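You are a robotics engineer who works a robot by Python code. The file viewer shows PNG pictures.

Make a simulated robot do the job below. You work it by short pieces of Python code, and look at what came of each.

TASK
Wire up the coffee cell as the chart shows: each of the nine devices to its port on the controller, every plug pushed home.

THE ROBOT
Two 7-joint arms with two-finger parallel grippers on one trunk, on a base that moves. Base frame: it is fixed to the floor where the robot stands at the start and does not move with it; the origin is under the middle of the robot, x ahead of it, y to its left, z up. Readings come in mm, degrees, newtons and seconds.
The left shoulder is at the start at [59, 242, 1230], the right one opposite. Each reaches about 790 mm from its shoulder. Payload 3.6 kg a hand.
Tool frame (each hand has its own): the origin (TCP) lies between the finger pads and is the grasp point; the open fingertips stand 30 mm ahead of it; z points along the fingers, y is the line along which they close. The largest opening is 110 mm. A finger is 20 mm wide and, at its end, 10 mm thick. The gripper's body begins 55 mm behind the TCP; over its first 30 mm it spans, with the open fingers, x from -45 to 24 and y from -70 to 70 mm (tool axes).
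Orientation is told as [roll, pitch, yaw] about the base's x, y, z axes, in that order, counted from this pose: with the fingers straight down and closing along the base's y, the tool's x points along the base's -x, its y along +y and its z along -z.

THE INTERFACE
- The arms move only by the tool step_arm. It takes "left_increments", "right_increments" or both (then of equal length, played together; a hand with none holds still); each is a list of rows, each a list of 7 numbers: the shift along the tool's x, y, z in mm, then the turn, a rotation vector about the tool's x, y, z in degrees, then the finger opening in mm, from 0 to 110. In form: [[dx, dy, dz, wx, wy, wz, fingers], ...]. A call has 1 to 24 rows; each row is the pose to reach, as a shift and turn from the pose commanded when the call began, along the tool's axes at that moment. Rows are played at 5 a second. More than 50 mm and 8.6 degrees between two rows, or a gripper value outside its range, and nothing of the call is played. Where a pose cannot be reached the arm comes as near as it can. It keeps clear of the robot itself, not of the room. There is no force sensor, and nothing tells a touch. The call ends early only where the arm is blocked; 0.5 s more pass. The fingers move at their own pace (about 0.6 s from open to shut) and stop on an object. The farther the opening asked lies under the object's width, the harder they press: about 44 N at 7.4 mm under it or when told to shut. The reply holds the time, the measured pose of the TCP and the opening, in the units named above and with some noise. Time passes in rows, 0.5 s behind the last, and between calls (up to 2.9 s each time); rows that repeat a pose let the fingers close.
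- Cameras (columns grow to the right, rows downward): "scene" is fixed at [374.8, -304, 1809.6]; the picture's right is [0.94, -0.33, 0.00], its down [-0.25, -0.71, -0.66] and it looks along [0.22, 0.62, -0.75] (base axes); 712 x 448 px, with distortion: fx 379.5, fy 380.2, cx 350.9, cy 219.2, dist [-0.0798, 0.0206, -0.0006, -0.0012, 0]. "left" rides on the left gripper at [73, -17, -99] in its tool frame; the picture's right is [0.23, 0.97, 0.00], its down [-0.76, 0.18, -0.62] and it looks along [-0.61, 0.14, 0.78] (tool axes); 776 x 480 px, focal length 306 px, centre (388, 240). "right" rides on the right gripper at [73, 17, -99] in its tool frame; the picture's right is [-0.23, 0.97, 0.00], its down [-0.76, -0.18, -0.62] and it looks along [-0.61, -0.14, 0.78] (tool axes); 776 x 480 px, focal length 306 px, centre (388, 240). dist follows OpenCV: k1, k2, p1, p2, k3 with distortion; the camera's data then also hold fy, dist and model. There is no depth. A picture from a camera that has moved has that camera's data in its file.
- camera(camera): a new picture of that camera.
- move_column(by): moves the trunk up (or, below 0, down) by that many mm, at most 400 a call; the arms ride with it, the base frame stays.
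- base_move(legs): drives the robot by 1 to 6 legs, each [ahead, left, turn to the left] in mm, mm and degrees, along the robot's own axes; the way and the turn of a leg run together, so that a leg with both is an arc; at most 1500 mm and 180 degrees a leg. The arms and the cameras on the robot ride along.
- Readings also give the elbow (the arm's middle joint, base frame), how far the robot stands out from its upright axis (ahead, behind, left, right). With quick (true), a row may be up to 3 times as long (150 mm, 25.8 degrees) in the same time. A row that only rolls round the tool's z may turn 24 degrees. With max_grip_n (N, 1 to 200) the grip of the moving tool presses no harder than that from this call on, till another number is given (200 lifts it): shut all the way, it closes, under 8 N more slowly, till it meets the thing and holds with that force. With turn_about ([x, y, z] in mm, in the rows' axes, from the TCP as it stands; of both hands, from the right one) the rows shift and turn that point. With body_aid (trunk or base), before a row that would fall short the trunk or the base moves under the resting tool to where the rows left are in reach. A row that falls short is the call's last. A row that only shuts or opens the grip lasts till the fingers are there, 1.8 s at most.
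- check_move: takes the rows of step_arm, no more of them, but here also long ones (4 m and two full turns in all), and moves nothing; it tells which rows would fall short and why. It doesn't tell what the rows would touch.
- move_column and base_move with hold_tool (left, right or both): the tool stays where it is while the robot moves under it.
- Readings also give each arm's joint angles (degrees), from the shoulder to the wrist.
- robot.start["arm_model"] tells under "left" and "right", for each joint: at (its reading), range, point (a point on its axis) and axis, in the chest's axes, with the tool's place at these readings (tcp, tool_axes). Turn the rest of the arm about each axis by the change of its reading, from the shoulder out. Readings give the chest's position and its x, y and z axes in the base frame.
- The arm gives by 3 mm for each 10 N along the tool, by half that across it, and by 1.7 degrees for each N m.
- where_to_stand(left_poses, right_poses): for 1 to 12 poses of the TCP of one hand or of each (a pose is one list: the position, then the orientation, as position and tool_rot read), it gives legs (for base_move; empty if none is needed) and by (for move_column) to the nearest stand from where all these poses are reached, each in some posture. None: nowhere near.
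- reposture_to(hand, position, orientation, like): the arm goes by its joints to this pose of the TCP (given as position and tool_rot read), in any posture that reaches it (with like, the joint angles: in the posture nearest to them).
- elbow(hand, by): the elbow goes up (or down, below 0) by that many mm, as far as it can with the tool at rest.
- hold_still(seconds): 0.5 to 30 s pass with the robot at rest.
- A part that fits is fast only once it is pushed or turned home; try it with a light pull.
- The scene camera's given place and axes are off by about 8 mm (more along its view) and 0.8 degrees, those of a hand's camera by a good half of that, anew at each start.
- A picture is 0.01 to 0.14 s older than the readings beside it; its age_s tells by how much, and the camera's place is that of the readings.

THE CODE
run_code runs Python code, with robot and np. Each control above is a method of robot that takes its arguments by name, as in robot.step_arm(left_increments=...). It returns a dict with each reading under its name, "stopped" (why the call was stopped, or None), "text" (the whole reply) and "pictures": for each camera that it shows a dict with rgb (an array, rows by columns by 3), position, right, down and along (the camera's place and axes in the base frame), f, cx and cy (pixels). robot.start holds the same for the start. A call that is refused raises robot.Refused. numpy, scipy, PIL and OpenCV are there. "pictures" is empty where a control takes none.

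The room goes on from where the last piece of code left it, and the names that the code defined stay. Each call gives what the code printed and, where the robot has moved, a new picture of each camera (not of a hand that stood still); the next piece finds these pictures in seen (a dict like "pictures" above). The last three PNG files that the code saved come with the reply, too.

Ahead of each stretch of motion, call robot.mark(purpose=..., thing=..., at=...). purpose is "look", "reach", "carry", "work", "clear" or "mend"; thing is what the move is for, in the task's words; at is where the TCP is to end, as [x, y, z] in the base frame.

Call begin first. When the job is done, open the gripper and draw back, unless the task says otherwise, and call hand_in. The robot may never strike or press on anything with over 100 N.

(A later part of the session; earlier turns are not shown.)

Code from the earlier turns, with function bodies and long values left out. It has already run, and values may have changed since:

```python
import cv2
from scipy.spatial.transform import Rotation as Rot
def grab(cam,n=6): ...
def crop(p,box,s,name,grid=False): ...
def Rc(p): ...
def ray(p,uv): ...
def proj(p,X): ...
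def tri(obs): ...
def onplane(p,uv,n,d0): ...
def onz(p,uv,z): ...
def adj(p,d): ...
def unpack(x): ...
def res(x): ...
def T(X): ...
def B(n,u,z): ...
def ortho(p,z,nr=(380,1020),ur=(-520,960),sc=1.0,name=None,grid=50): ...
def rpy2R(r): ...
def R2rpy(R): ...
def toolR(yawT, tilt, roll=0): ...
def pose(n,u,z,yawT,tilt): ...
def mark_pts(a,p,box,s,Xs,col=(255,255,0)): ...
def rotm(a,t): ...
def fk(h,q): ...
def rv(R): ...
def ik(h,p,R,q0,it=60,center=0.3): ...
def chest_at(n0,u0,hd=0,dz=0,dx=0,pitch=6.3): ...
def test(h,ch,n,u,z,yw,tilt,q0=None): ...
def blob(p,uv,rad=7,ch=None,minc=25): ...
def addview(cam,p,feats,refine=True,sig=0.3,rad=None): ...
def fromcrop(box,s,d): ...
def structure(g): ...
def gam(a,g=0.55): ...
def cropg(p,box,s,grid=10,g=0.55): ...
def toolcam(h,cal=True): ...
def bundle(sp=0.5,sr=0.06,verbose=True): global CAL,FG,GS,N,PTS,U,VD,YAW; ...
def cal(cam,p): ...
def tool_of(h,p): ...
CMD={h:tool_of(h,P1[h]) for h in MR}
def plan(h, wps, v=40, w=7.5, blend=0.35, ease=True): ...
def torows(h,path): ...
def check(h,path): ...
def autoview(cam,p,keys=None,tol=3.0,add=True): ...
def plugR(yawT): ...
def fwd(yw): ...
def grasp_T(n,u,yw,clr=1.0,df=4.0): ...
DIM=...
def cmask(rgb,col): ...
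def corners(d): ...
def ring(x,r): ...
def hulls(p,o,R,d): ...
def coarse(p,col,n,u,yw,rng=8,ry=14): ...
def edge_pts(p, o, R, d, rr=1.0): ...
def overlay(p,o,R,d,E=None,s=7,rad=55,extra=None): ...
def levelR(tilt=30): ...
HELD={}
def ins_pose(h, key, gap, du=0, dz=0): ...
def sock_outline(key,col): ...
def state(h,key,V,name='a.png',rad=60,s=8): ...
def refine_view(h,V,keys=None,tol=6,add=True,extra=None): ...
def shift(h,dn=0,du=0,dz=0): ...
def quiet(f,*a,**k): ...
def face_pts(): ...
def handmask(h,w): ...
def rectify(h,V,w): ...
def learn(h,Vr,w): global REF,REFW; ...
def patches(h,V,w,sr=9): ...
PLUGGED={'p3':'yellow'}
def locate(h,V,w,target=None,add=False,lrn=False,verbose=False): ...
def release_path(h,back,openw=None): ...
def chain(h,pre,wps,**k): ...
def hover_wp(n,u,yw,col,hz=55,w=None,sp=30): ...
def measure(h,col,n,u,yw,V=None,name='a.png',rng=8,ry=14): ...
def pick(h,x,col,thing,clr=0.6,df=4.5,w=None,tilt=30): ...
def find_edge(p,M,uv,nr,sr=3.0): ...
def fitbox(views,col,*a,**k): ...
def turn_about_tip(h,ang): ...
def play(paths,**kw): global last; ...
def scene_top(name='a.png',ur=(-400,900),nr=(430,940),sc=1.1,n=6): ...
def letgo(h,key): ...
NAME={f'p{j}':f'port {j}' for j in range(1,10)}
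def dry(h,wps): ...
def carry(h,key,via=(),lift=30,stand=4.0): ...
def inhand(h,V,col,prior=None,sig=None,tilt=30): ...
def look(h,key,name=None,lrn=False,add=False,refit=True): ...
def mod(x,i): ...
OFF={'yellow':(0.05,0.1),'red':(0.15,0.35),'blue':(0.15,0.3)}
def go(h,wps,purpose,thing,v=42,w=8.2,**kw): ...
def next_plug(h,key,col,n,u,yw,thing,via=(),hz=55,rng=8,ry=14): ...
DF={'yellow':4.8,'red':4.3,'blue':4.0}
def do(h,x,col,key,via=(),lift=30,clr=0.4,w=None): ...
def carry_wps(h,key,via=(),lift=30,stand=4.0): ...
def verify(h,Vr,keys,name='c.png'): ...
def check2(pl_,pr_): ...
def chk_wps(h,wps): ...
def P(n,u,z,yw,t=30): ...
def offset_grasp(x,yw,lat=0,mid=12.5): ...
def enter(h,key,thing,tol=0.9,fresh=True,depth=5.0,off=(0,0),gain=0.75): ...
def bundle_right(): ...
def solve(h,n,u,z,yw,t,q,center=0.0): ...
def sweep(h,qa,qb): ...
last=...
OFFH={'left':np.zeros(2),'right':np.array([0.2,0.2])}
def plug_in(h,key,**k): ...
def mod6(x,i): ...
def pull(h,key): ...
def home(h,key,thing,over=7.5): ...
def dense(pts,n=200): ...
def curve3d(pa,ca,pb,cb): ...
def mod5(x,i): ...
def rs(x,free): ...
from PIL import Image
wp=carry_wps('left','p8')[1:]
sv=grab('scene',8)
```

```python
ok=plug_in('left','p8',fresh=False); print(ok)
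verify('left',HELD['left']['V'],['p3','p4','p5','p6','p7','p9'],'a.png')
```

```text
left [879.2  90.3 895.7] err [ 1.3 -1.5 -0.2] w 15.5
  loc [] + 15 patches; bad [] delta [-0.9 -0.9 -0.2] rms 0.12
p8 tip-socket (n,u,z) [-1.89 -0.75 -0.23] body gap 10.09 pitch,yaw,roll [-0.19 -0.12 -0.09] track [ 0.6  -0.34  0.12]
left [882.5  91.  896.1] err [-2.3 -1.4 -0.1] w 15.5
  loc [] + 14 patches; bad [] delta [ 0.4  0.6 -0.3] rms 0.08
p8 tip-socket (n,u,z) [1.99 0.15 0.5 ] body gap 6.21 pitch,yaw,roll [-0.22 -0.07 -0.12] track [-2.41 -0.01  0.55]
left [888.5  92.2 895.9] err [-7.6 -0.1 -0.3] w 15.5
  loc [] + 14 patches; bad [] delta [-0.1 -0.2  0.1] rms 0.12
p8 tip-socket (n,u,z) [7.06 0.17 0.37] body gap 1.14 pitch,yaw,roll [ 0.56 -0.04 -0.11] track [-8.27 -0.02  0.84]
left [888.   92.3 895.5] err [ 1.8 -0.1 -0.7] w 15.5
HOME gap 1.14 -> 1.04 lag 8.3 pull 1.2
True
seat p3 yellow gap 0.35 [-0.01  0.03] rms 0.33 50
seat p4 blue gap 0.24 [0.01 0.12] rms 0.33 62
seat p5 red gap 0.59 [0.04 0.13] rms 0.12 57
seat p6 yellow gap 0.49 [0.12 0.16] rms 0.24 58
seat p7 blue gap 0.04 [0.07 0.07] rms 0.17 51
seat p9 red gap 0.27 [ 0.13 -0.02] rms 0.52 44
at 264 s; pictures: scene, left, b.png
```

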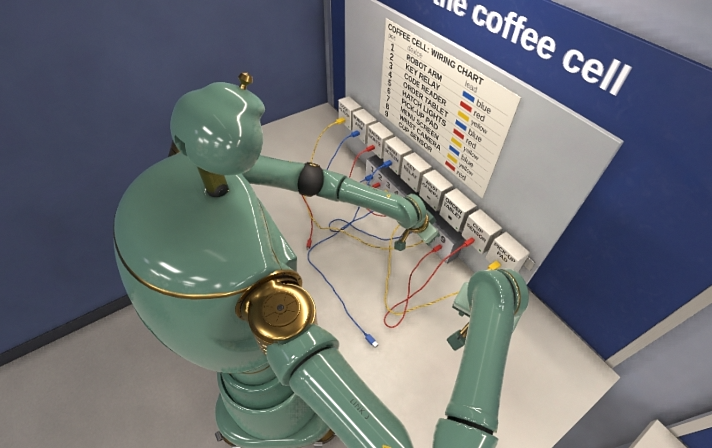

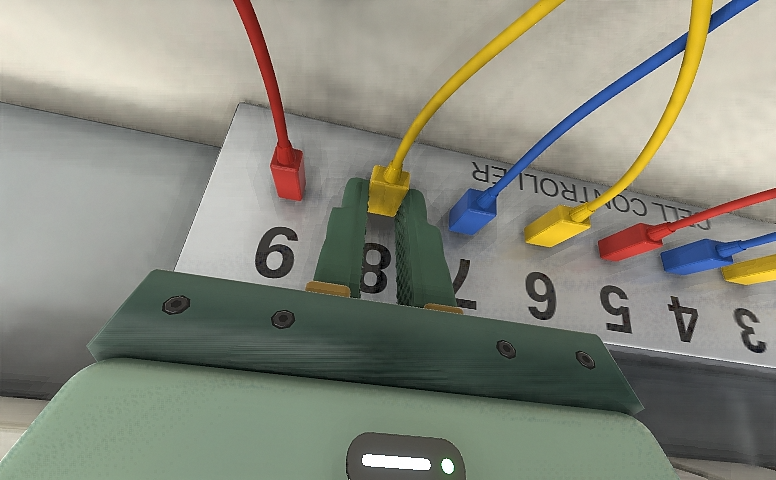

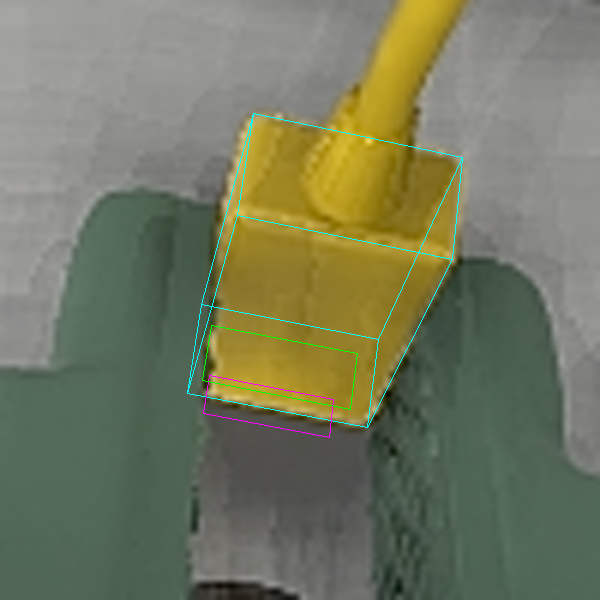

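```python
sv=grab('scene',8)
ortho(cal('scene',sv),826,(520,640),(-140,20),7,'c.png',grid=10)
def P(n,u,z,yaw,tilt=30): return (B(n,u,z),toolR(yaw,tilt))
print(chk_wps('left',[P(866,92,938,0),P(760,50,940,-30),P(573,-51,906,-87),P(573,-51,851,-87),P(580,-45,900,-80),P(720,10,1000,-30),P(830,46,1033,0),P(893,46,1031,0)]))
```

```text
every row is in reach
at 264 s; pictures: scene, c.png
```

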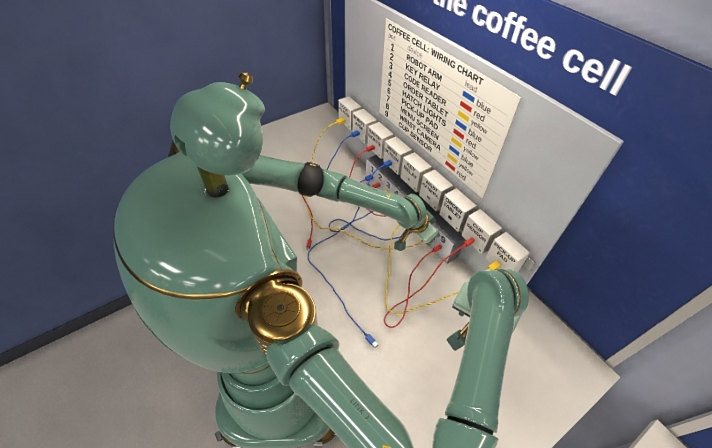

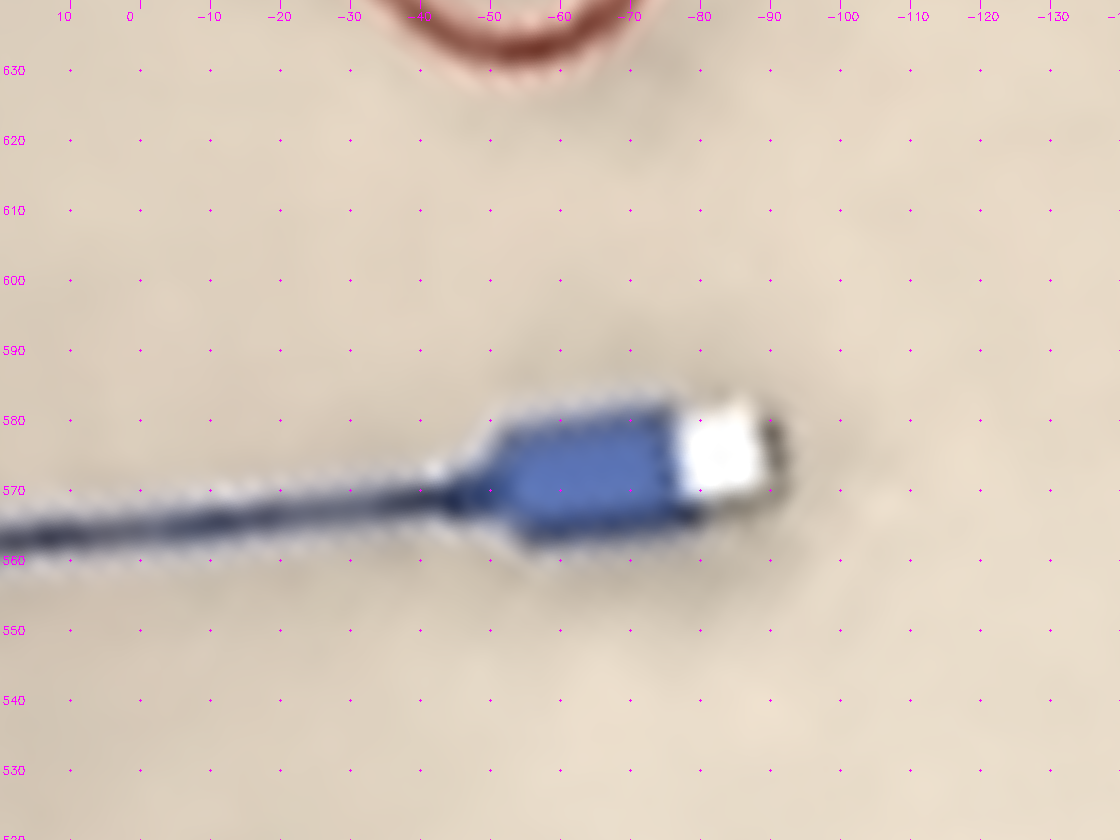

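```python
x,V=next_plug('left','p8','blue',573.5,-78.5,-83,'blue lead plug for ORDER TABLET',via=[(B(760,50,945),toolR(-28,30),31,42)])
sv=grab('scene',8)
ortho(cal('scene',sv),824,(430,940),(-150,760),1.6,'b.png');
crop(sv,(265,130,425,290),8,'c.png',grid=10);
```

```text
left [570.5 -52.8 906.3] err [ 0.3 -1.3 -0.2] w 31.9 q [54, -6, -87, 100, 66, -88, 43] t 267.8
plug blue [572.  -79.8 -83.3] rms 0.29 49
at 268 s; pictures: scene, left, a.png, b.png, c.png
```

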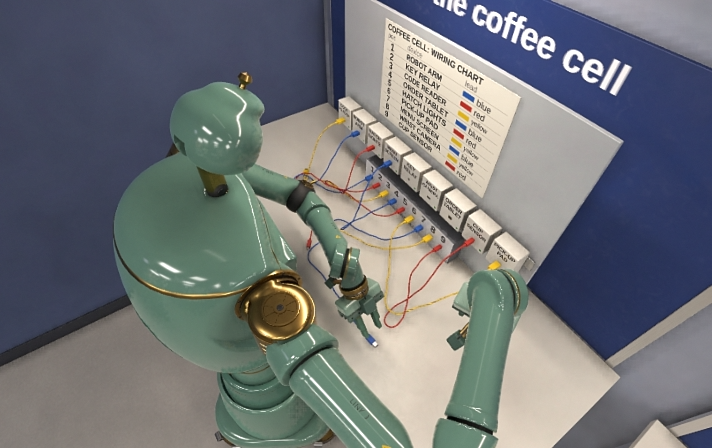

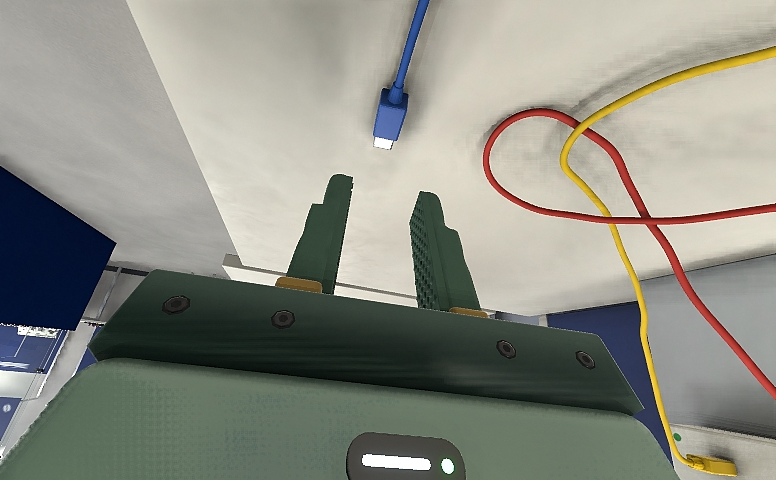

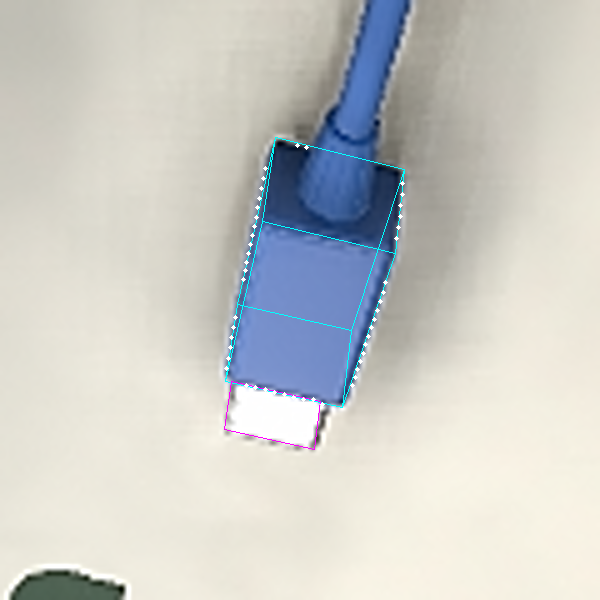

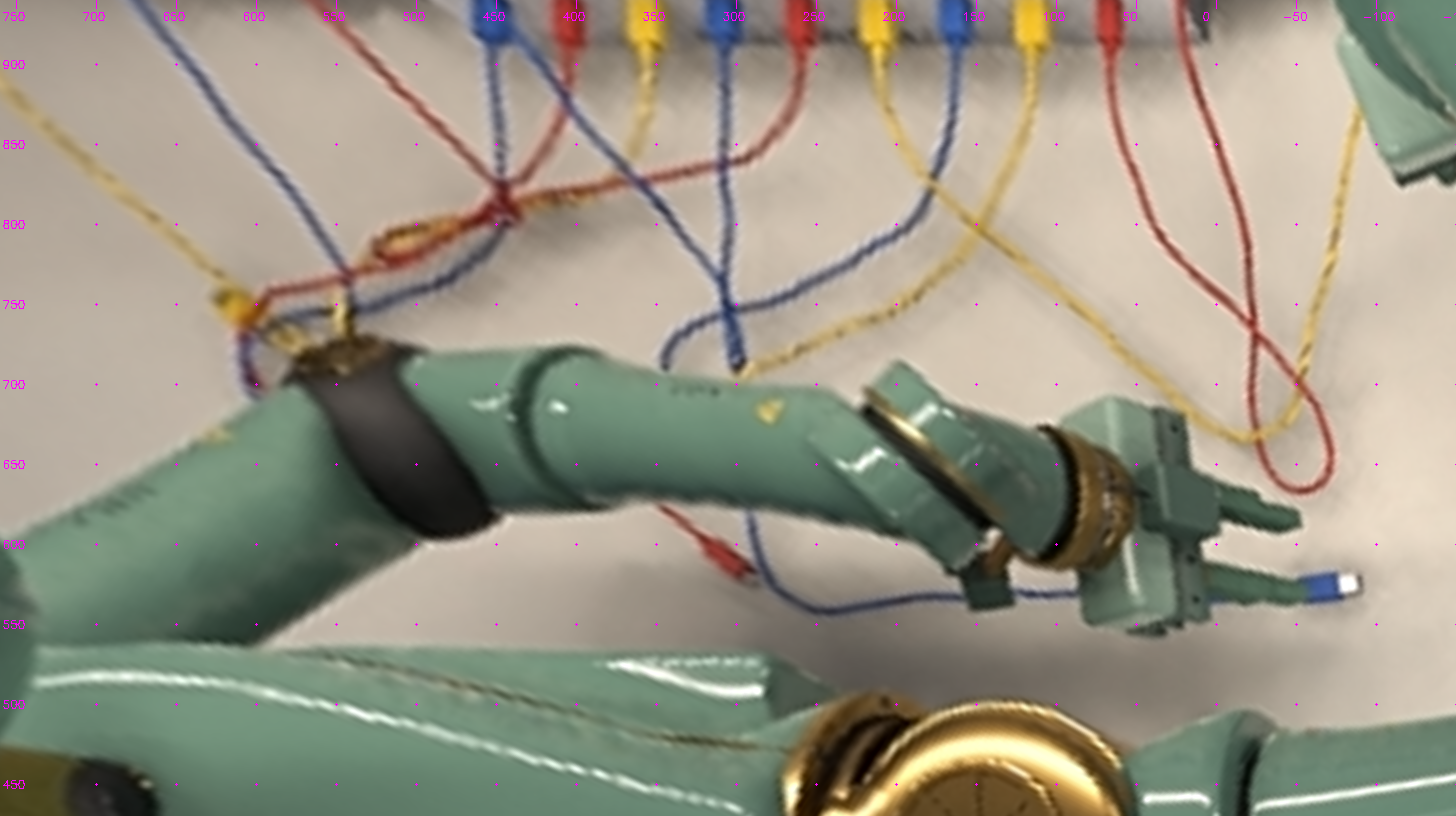

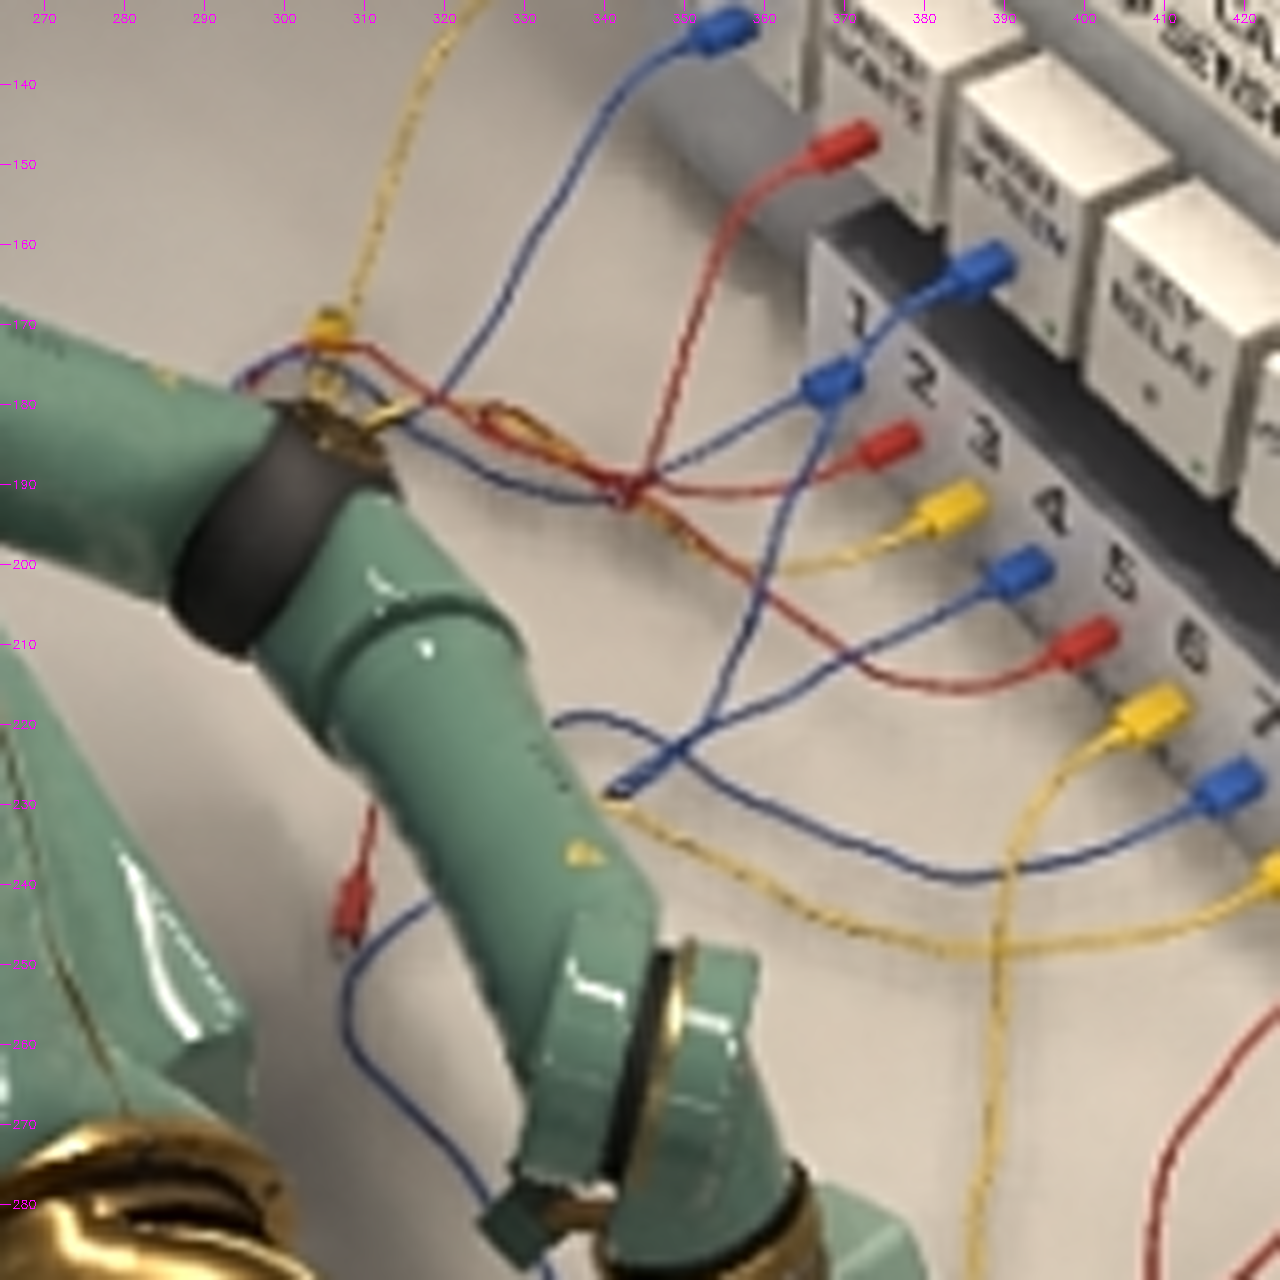

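```python
ok=do('left',x,'blue','d7',via=[(B(700,0,1000),toolR(-35,30),0,42)]); print(ok)
verify('left',HELD['left']['V'],['d8','d9','p8','p9'],'c.png')
```

```text
left [569.6 -53.7 849.5] err [ 0.7 -1.  -1.4] w 13.9
inhand [ 25.42   0.   -24.32   0.14  -0.02   0.01] prior [ 27.23   0.   -24.45   0.19   0.     0.  ] rms 0.28 30
left [ 869.7   46.3 1029.1] err [-1.6 -0.5  0.5] w 13.5 q [74, -13, -63, 64, 64, -114, 99] t 273.6
  in-hand change [ 0.44  0.03 -0.03 -0.92  0.03  0.  ]
  loc ['d5', 'd6', 'l4', 'l5', 'l6', 'l7', 'l8'] + 30 patches; bad [] delta [-0.6 -0.8 -0.7] rms 0.22
d7 tip-socket (n,u,z) [-5.    0.77  1.06] body gap 16.3 pitch,yaw,roll [-1.05 -0.02  0.18] track [-1.5   0.04  0.93]
left [ 880.3   45.7 1029.1] err [-1.  -0.7  1. ] w 13.5
  loc ['d5', 'd6', 'l4', 'l5', 'l6', 'l7', 'l8'] + 30 patches; bad [] delta [ 0.1  0.7 -0.8] rms 0.21
d7 tip-socket (n,u,z) [ 3.67 -0.37  0.59] body gap 7.63 pitch,yaw,roll [-0.97  0.12  0.22] track [-2.88 -0.73  0.89]
left [ 885.6   45.1 1029.4] err [-7.9 -1.3  1.3] w 13.5
  loc ['d5', 'd6', 'l4', 'l5', 'l6', 'l7', 'l8'] + 30 patches; bad [] delta [ 0.   0.3 -0.5] rms 0.23
d7 tip-socket (n,u,z) [10.35 -0.44  0.61] body gap 0.95 pitch,yaw,roll [0.17 0.09 0.3 ] track [-7.99 -0.82  1.64]
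left [ 885.3   44.9 1028.8] err [ 1.3 -1.5  0.7] w 13.5
HOME gap 0.95 -> 1.08 lag 8.0 pull 1.0
True
seat d8 red gap 2.05 [ 0.79 -0.19] rms 0.67 61
numpy/_core/fromnumeric.py:3860: RuntimeWarning: Mean of empty slice.
  return _methods._mean(a, axis=axis, dtype=dtype,
numpy/_core/_methods.py:144: RuntimeWarning: invalid value encountered in scalar divide
  ret = ret.dtype.type(ret / rcount)
seat d9 yellow gap -0.00 [0. 0.] rms nan 0
seat p8 yellow gap 1.12 [-0.07 -0.03] rms 0.11 29
seat p9 red gap 0.75 [-0.02  0.01] rms 0.24 42
at 277 s; pictures: scene, left, a.png, b.png, c.png
```

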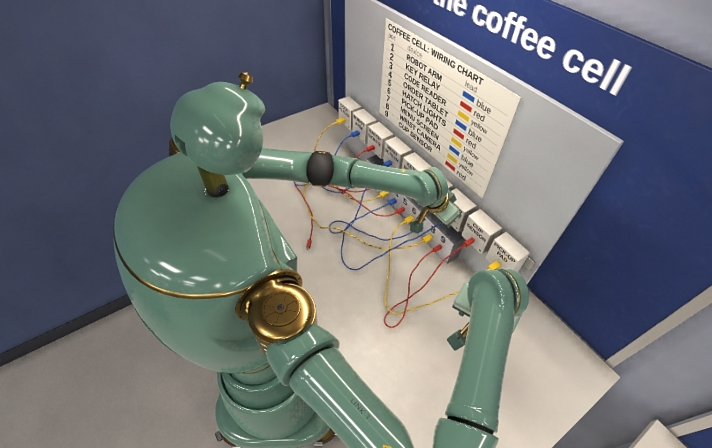

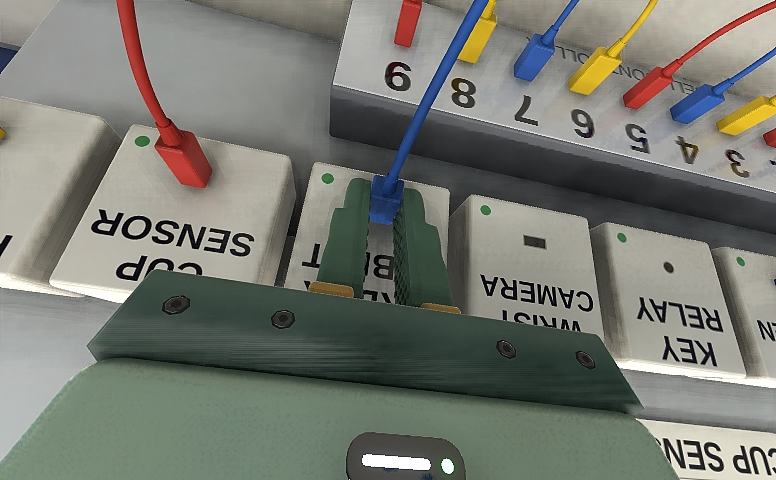

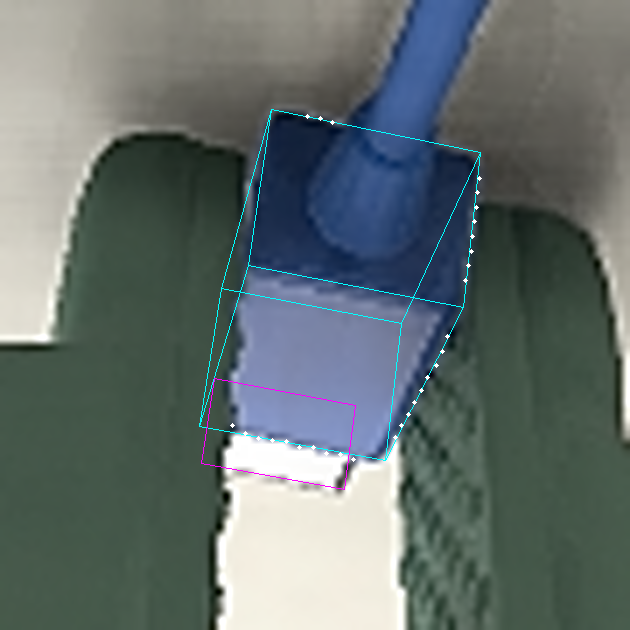

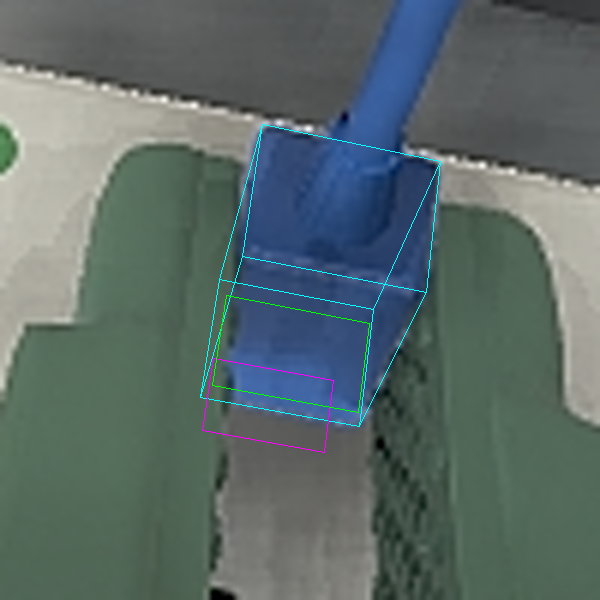

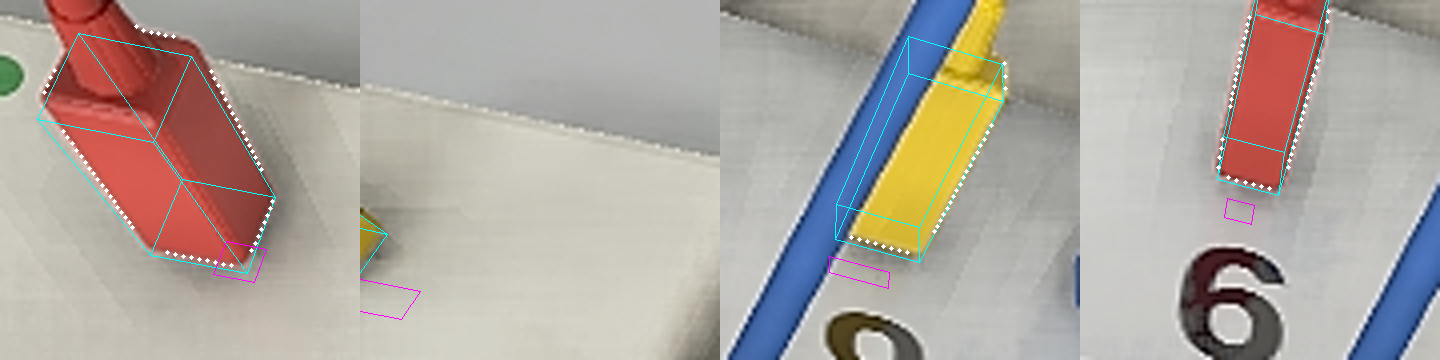

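```python
V=grab('left',12); Vr=locate('left',V,HELD['left']['w'],'d7')
verify('left',Vr,['p3','p4','p5','p6','p7','p8','p9','d8'],None)
crop(V,(380,0,780,150),3.8,'a.png')
crop(V,(110,100,250,220),9,'b.png')
print({k:T(PTS[k]).round(2).tolist() for k in PTS})
```

```text
loc ['d5', 'd6', 'l4', 'l5', 'l6', 'l7', 'l8'] + 30 patches; bad [] delta [-0.9  1.  -0.6] rms 0.21
seat p3 yellow gap 0.39 [-0.05 -0.08] rms 0.11 52
seat p4 blue gap 0.32 [-0.06 -0.1 ] rms 0.14 49
seat p5 red gap 0.65 [-0.04 -0.05] rms 0.10 49
seat p6 yellow gap 0.56 [ 0.   -0.02] rms 0.20 52
seat p7 blue gap 0.35 [-0.18 -0.1 ] rms 0.20 47
seat p8 yellow gap 1.12 [-0.06 -0.03] rms 0.11 29
seat p9 red gap 0.74 [-0.02  0.01] rms 0.25 42
seat d8 red gap 2.06 [ 0.79 -0.19] rms 0.67 61
{'p1': [912.17, 413.99, 869.51], 'd1': [912.07, 598.2, 1004.41], 'l1': [912.07, 567.67, 989.92], 'p2': [912.17, 368.01, 869.51], 'd2': [912.07, 506.2, 1004.41], 'l2': [912.07, 475.67, 989.92], 'p3': [912.17, 322.04, 869.51], 'd3': [912.07, 414.2, 1004.41], 'l3': [912.07, 383.67, 989.92], 'p4': [912.17, 276.06, 869.51], 'd4': [912.07, 322.2, 1004.41], 'l4': [912.07, 291.67, 989.92], 'p5': [912.17, 230.08, 869.51], 'd5': [912.07, 230.2, 1004.41], 'l5': [912.07, 199.67, 989.92], 'p6': [912.17, 184.11, 869.51], 'd6': [912.07, 138.21, 1004.41], 'l6': [912.07, 107.67, 989.92], 'p7': [912.17, 138.13, 869.51], 'd7': [912.07, 46.21, 1004.41], 'l7': [912.07, 15.67, 989.92], 'p8': [912.17, 92.16, 869.51], 'd8': [912.07, -45.79, 1004.41], 'l8': [912.07, -76.33, 989.92], 'p9': [912.17, 46.18, 869.51], 'd9': [912.07, -137.79, 1004.41], 'l9': [912.07, -168.32, 989.92], 'A1': [619.4, 278.44, 827.24], 'A2': [667.33, 275.78, 827.24], 'C1': [556.26, 416.35, 827.24], 'C2': [601.57, 396.86, 827.24], 'D2': [598.61, 579.0, 827.24], 'E1': [782.75,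 443.17, 827.24], 'F1': [846.33, 664.64, 827.24], 'F2': [849.29, 713.03, 827.24], 'G1': [570.77, -66.4, 827.24], 'G2': [616.52, -50.36, 827.24], 'H1': [810.76, 41.45, 827.24], 'H2': [858.12, 48.8, 827.24], 'I1': [776.16, -275.88, 827.24], 'I2': [785.02, -229.28, 827.24], 'J1': [813.25, -42.78, 827.24]}
at 277 s; pictures: a.png, b.png
```

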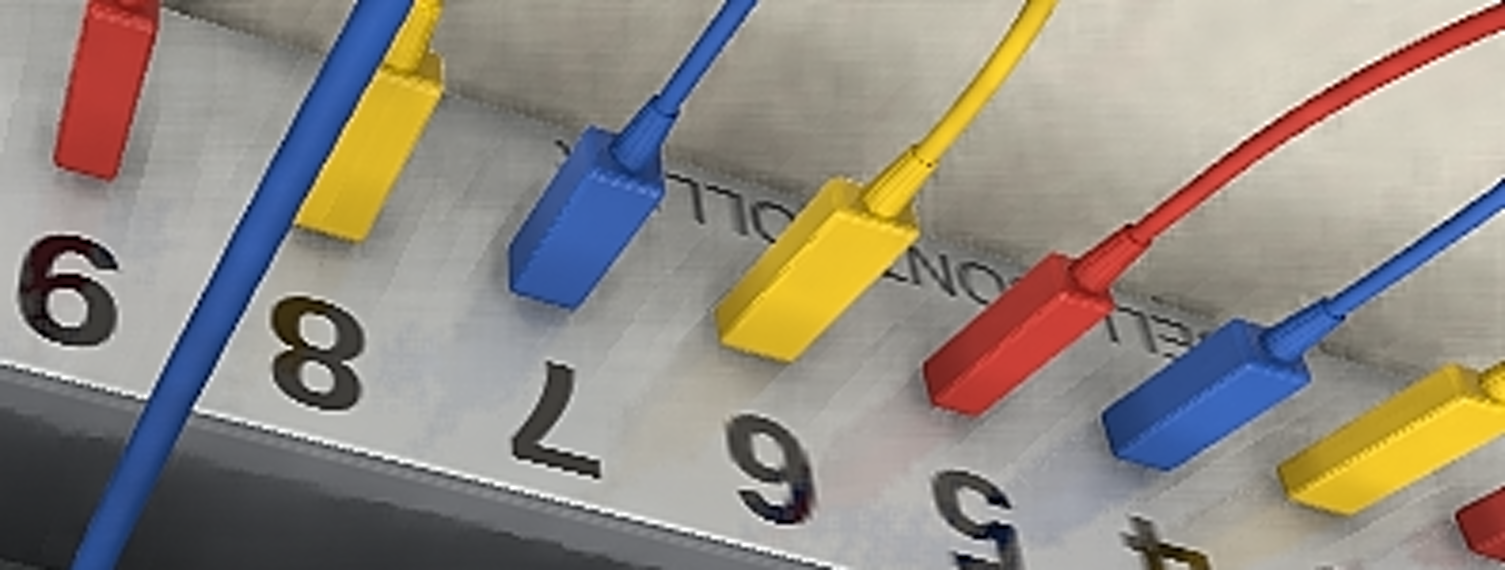

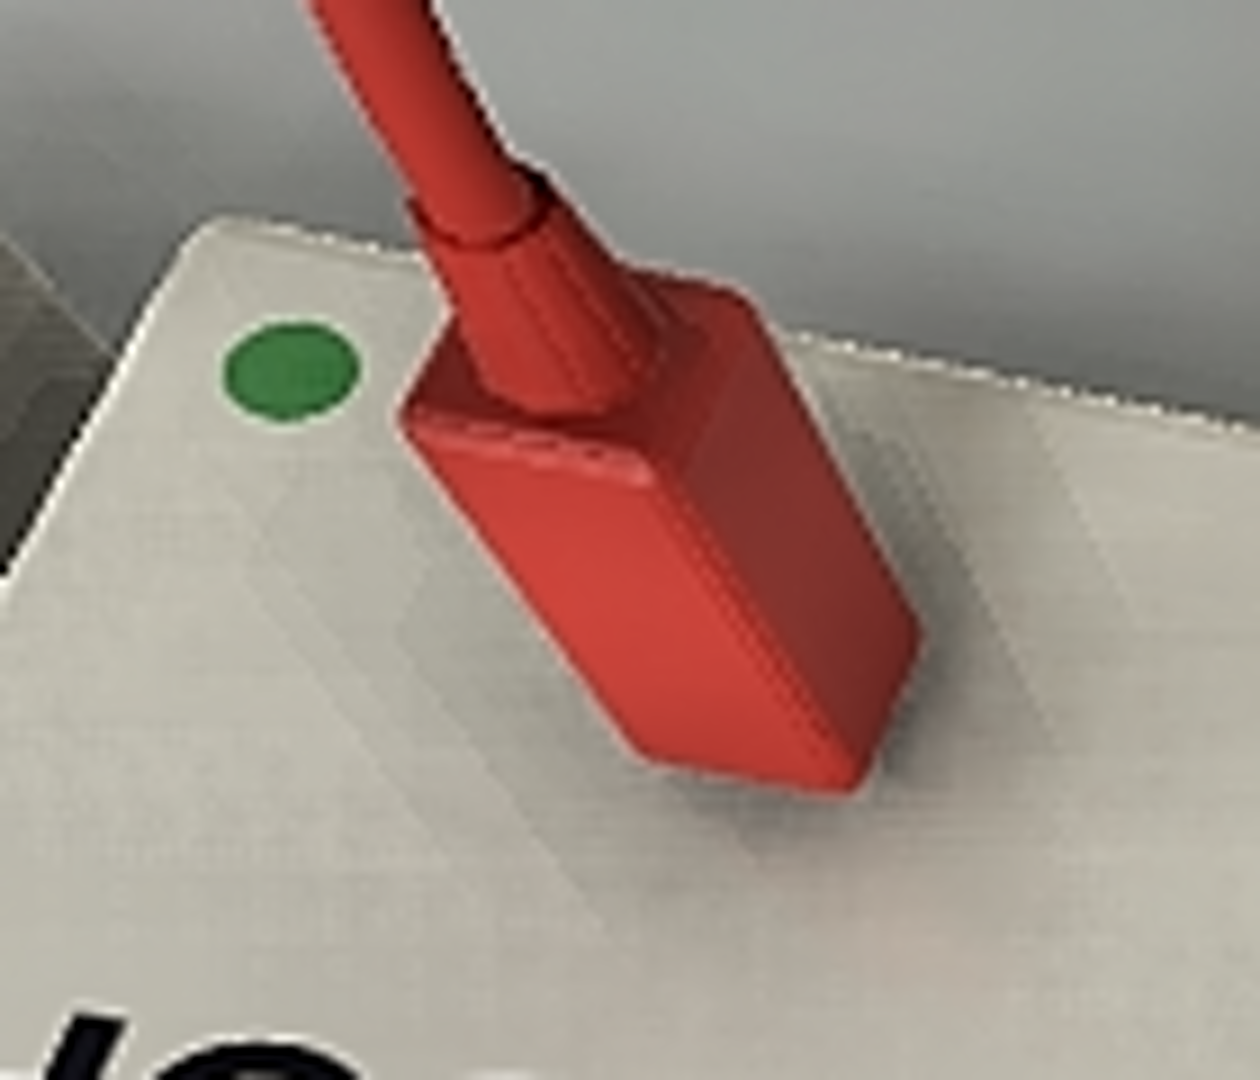

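```python
p=cal('left',Vr)
def seat6(p,k,sig=(3,.15,.15,3,3,3),name=None,s=9,rad=50):
    col=PLUGGED[k]; d=DIM[col]
    mod=lambda x,i:(PTS[k]+B(*x[:3]),plugR(0)@Rot.from_euler('yzx',x[3:6],degrees=True).as_matrix(),d)
    x,E,rms=fitbox([p],col,mod,np.zeros(6),np.array(sig,float),its=6); print(k,col,'gap %.2f'%-x[0],x[1:].round(2),'rms %.2f'%rms,len(E[0]))
    a=overlay(p,*mod(x,0),E[0],s=s,rad=rad)
    if name: Image.fromarray(a).save(name)
    return x,a
for k in ['p3','p4','p5','p6','p7','p8','p9']: seat6(p,k,name='b.png' if k=='p8' else None)
x,a=seat6(p,'d8',name='a.png')
```

```text
p3 yellow gap 0.47 [-0.01 -0.02  0.06  0.72  0.04] rms 0.10 52
p4 blue gap 0.37 [-0.02 -0.04 -0.04  0.63  0.27] rms 0.14 49
p5 red gap 0.68 [-0.   -0.01 -0.01  0.41 -0.17] rms 0.08 49
p6 yellow gap 0.66 [0.05 0.02 0.49 0.72 0.1 ] rms 0.18 52
p7 blue gap 0.50 [-0.04 -0.03  0.55  1.25  0.4 ] rms 0.15 47
p8 yellow gap 1.20 [-0.03 -0.02  0.63  0.34  0.1 ] rms 0.10 29
p9 red gap 0.71 [-0.03  0.   -0.07 -0.06 -1.68] rms 0.13 42
d8 red gap 0.71 [ 0.04 -0.12 -3.64  0.05  0.52] rms 0.10 61
at 277 s; pictures: b.png, a.png
```

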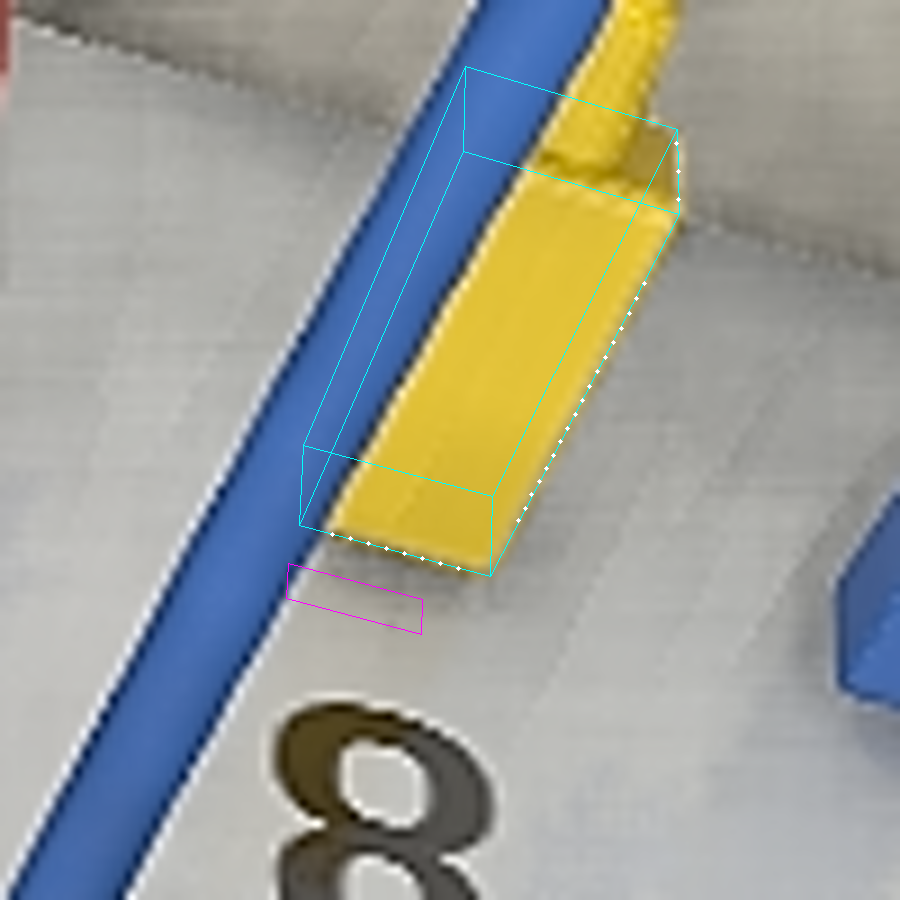

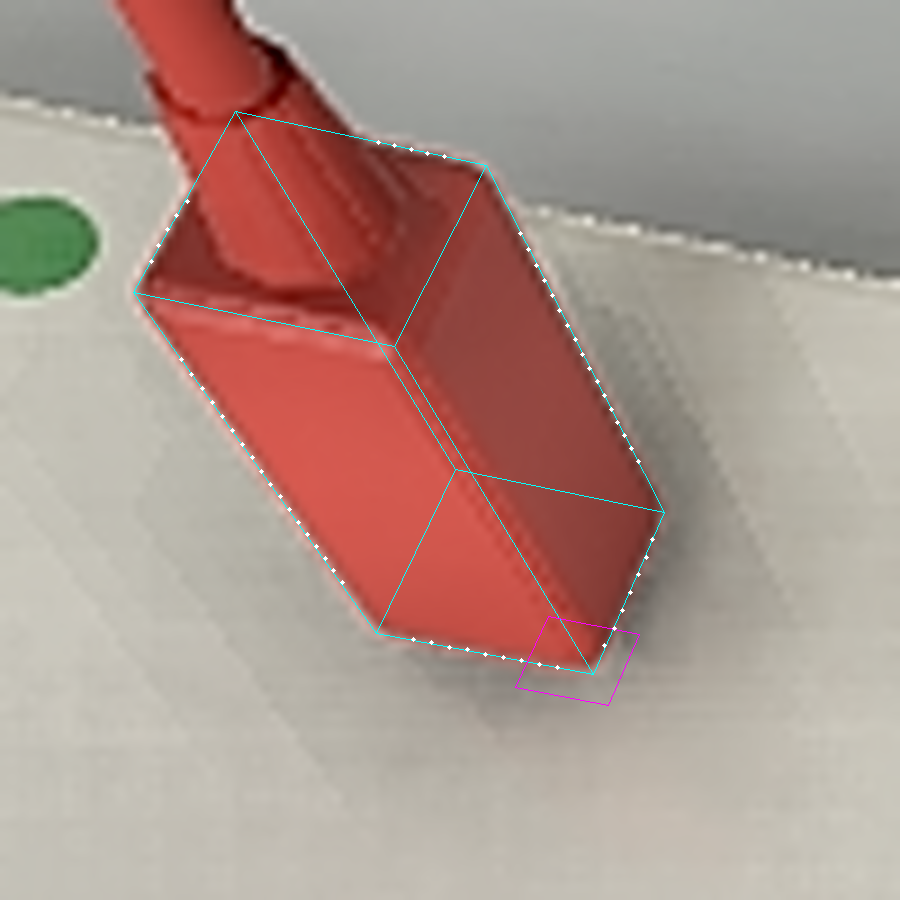

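```python
def seat_edge(p,k,which):
    col=PLUGGED[k]; d=DIM[col]; Cn=corners(d)
    fr=lambda a,b: Cn[a,0]>-1 and Cn[b,0]>-1
    rr=lambda a,b: Cn[a,0]<-1 and Cn[b,0]<-1
    top=lambda a,b: Cn[a,2]>0 and Cn[b,2]>0
    sk={'front':lambda a,b:not(fr(a,b) and top(a,b)),'rear':lambda a,b:not rr(a,b)}[which]
    mod=lambda x,i:(PTS[k]+B(*x),plugR(0),d)
    x,E,rms=fitbox([p],col,mod,np.zeros(3),np.array([3,.01,.01]),its=4,skip=sk); return round(-x[0],2),len(E[0])
import warnings; warnings.simplefilter('ignore')
for k in ['p3','p4','p5','p6','p7','p8','p9']: print(k,PLUGGED[k],seat_edge(p,k,'front'),seat_edge(p,k,'rear'))
# rectify the top faces of the plugs
ims=[]
for k in ['p3','p6','p8']:
    d=DIM[PLUGGED[k]]; c=T(PTS[k]); ims.append(ortho(p,c[2]+d['H']/2,(872,922),(c[1]-16,c[1]+16),14,None,grid=0))
a=np.ascontiguousarray(np.hstack(ims))
for n in (912.17,912.17-DIM['yellow']['L']): y=int((922-n)*14); cv2.line(a,(0,y),(a.shape[1],y),(255,0,255),1)
Image.fromarray(a).save('a.png')
```

```text
p3 yellow (np.float64(0.48), 6) (np.float64(0.19), 2)
p4 blue (np.float64(0.42), 6) (np.float64(0.18), 5)
p5 red (np.float64(0.71), 5) (np.float64(0.57), 4)
p6 yellow (np.float64(0.64), 7) (np.float64(0.36), 5)
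p7 blue (np.float64(0.52), 7) (np.float64(0.09), 5)
p8 yellow (np.float64(1.19), 8) (np.float64(0.75), 3)
p9 red (np.float64(0.74), 6) (np.float64(0.85), 2)
at 277 s; pictures: a.png
```

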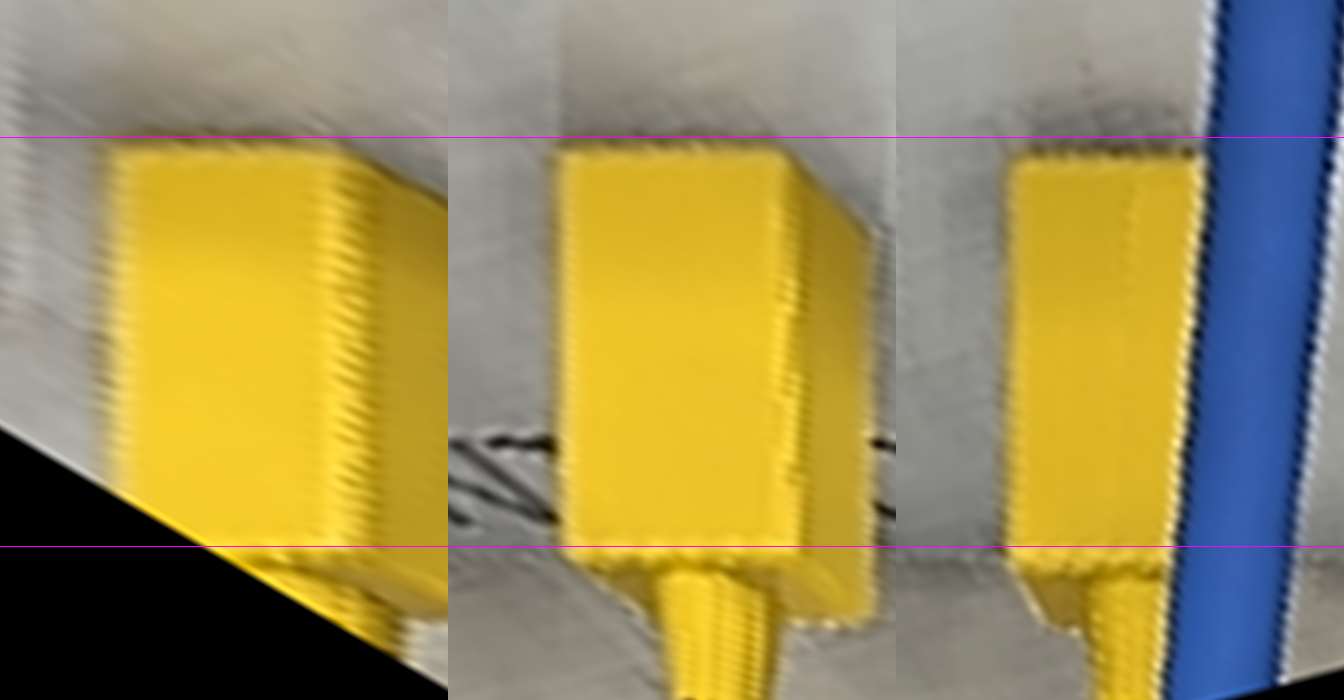

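```python
h='left'
wp=[(CMD[h][0]+B(-20,0,42),CMD[h][1],27,24),(CMD[h][0]+B(-42,8,50),CMD[h][1],24,24)]
dry(h,wp); letgo(h,'d7'); go(h,wp,'clear','plug in ORDER TABLET')
V=grab('left',12); Vr=locate('left',V,last['left_width']); p=cal('left',Vr)
ims=[]
for k in ['d7','d8','d9']: ims.append(seat6(p,k,s=5,rad=40)[1])
Image.fromarray(np.hstack(ims)).save('a.png')
for k in ['p3','p4','p5','p6','p7','p8','p9']:
    try: seat6(p,k)
    except Exception as e: print(k,e)
sv=grab('scene',8); crop(sv,(325,175,505,315),7,'b.png',grid=10)
rvw=grab('right',4); Image.fromarray(np.clip(rvw['rgb'],0,255).astype(np.uint8)).resize((1552,960),Image.LANCZOS).save('c.png')
```

```text
left [ 840.8   53.1 1078. ] err [-1.1 -1.3 -0.1] w 23.9
  loc ['d5', 'd6', 'l3', 'l4', 'l5', 'l6', 'l7', 'l8'] + 29 patches; bad [] delta [-0.3 -0.5 -0.2] rms 0.10
d7 blue gap 0.52 [-0.43  0.01 -0.64 -0.39 -1.42] rms 0.37 35
d8 red gap 1.09 [ 0.05 -0.04 -2.89 -0.51  0.82] rms 0.09 41
d9 yellow gap 0.62 [ 0.04 -0.09 -2.17 -0.74 -0.11] rms 0.11 65
p3 yellow gap 0.50 [-0.01 -0.02  0.21  0.88 -0.22] rms 0.13 41
p4 blue gap 0.45 [-0.02 -0.02  0.14  1.15  0.24] rms 0.15 36
p5 red gap 0.80 [ 0.01  0.    0.31  0.59 -0.07] rms 0.07 34
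p6 yellow gap 0.73 [0.03 0.01 0.69 0.71 0.02] rms 0.18 38
p7 blue gap 0.50 [-0.03 -0.02  0.43  1.17  0.69] rms 0.18 34
p8 yellow gap 1.24 [ 0.01 -0.    0.48  0.03  0.8 ] rms 0.10 38
p9 red gap 0.79 [-0.05 -0.   -0.19  0.25 -2.98] rms 0.16 35
at 279 s; pictures: scene, left, a.png, b.png, c.png
```

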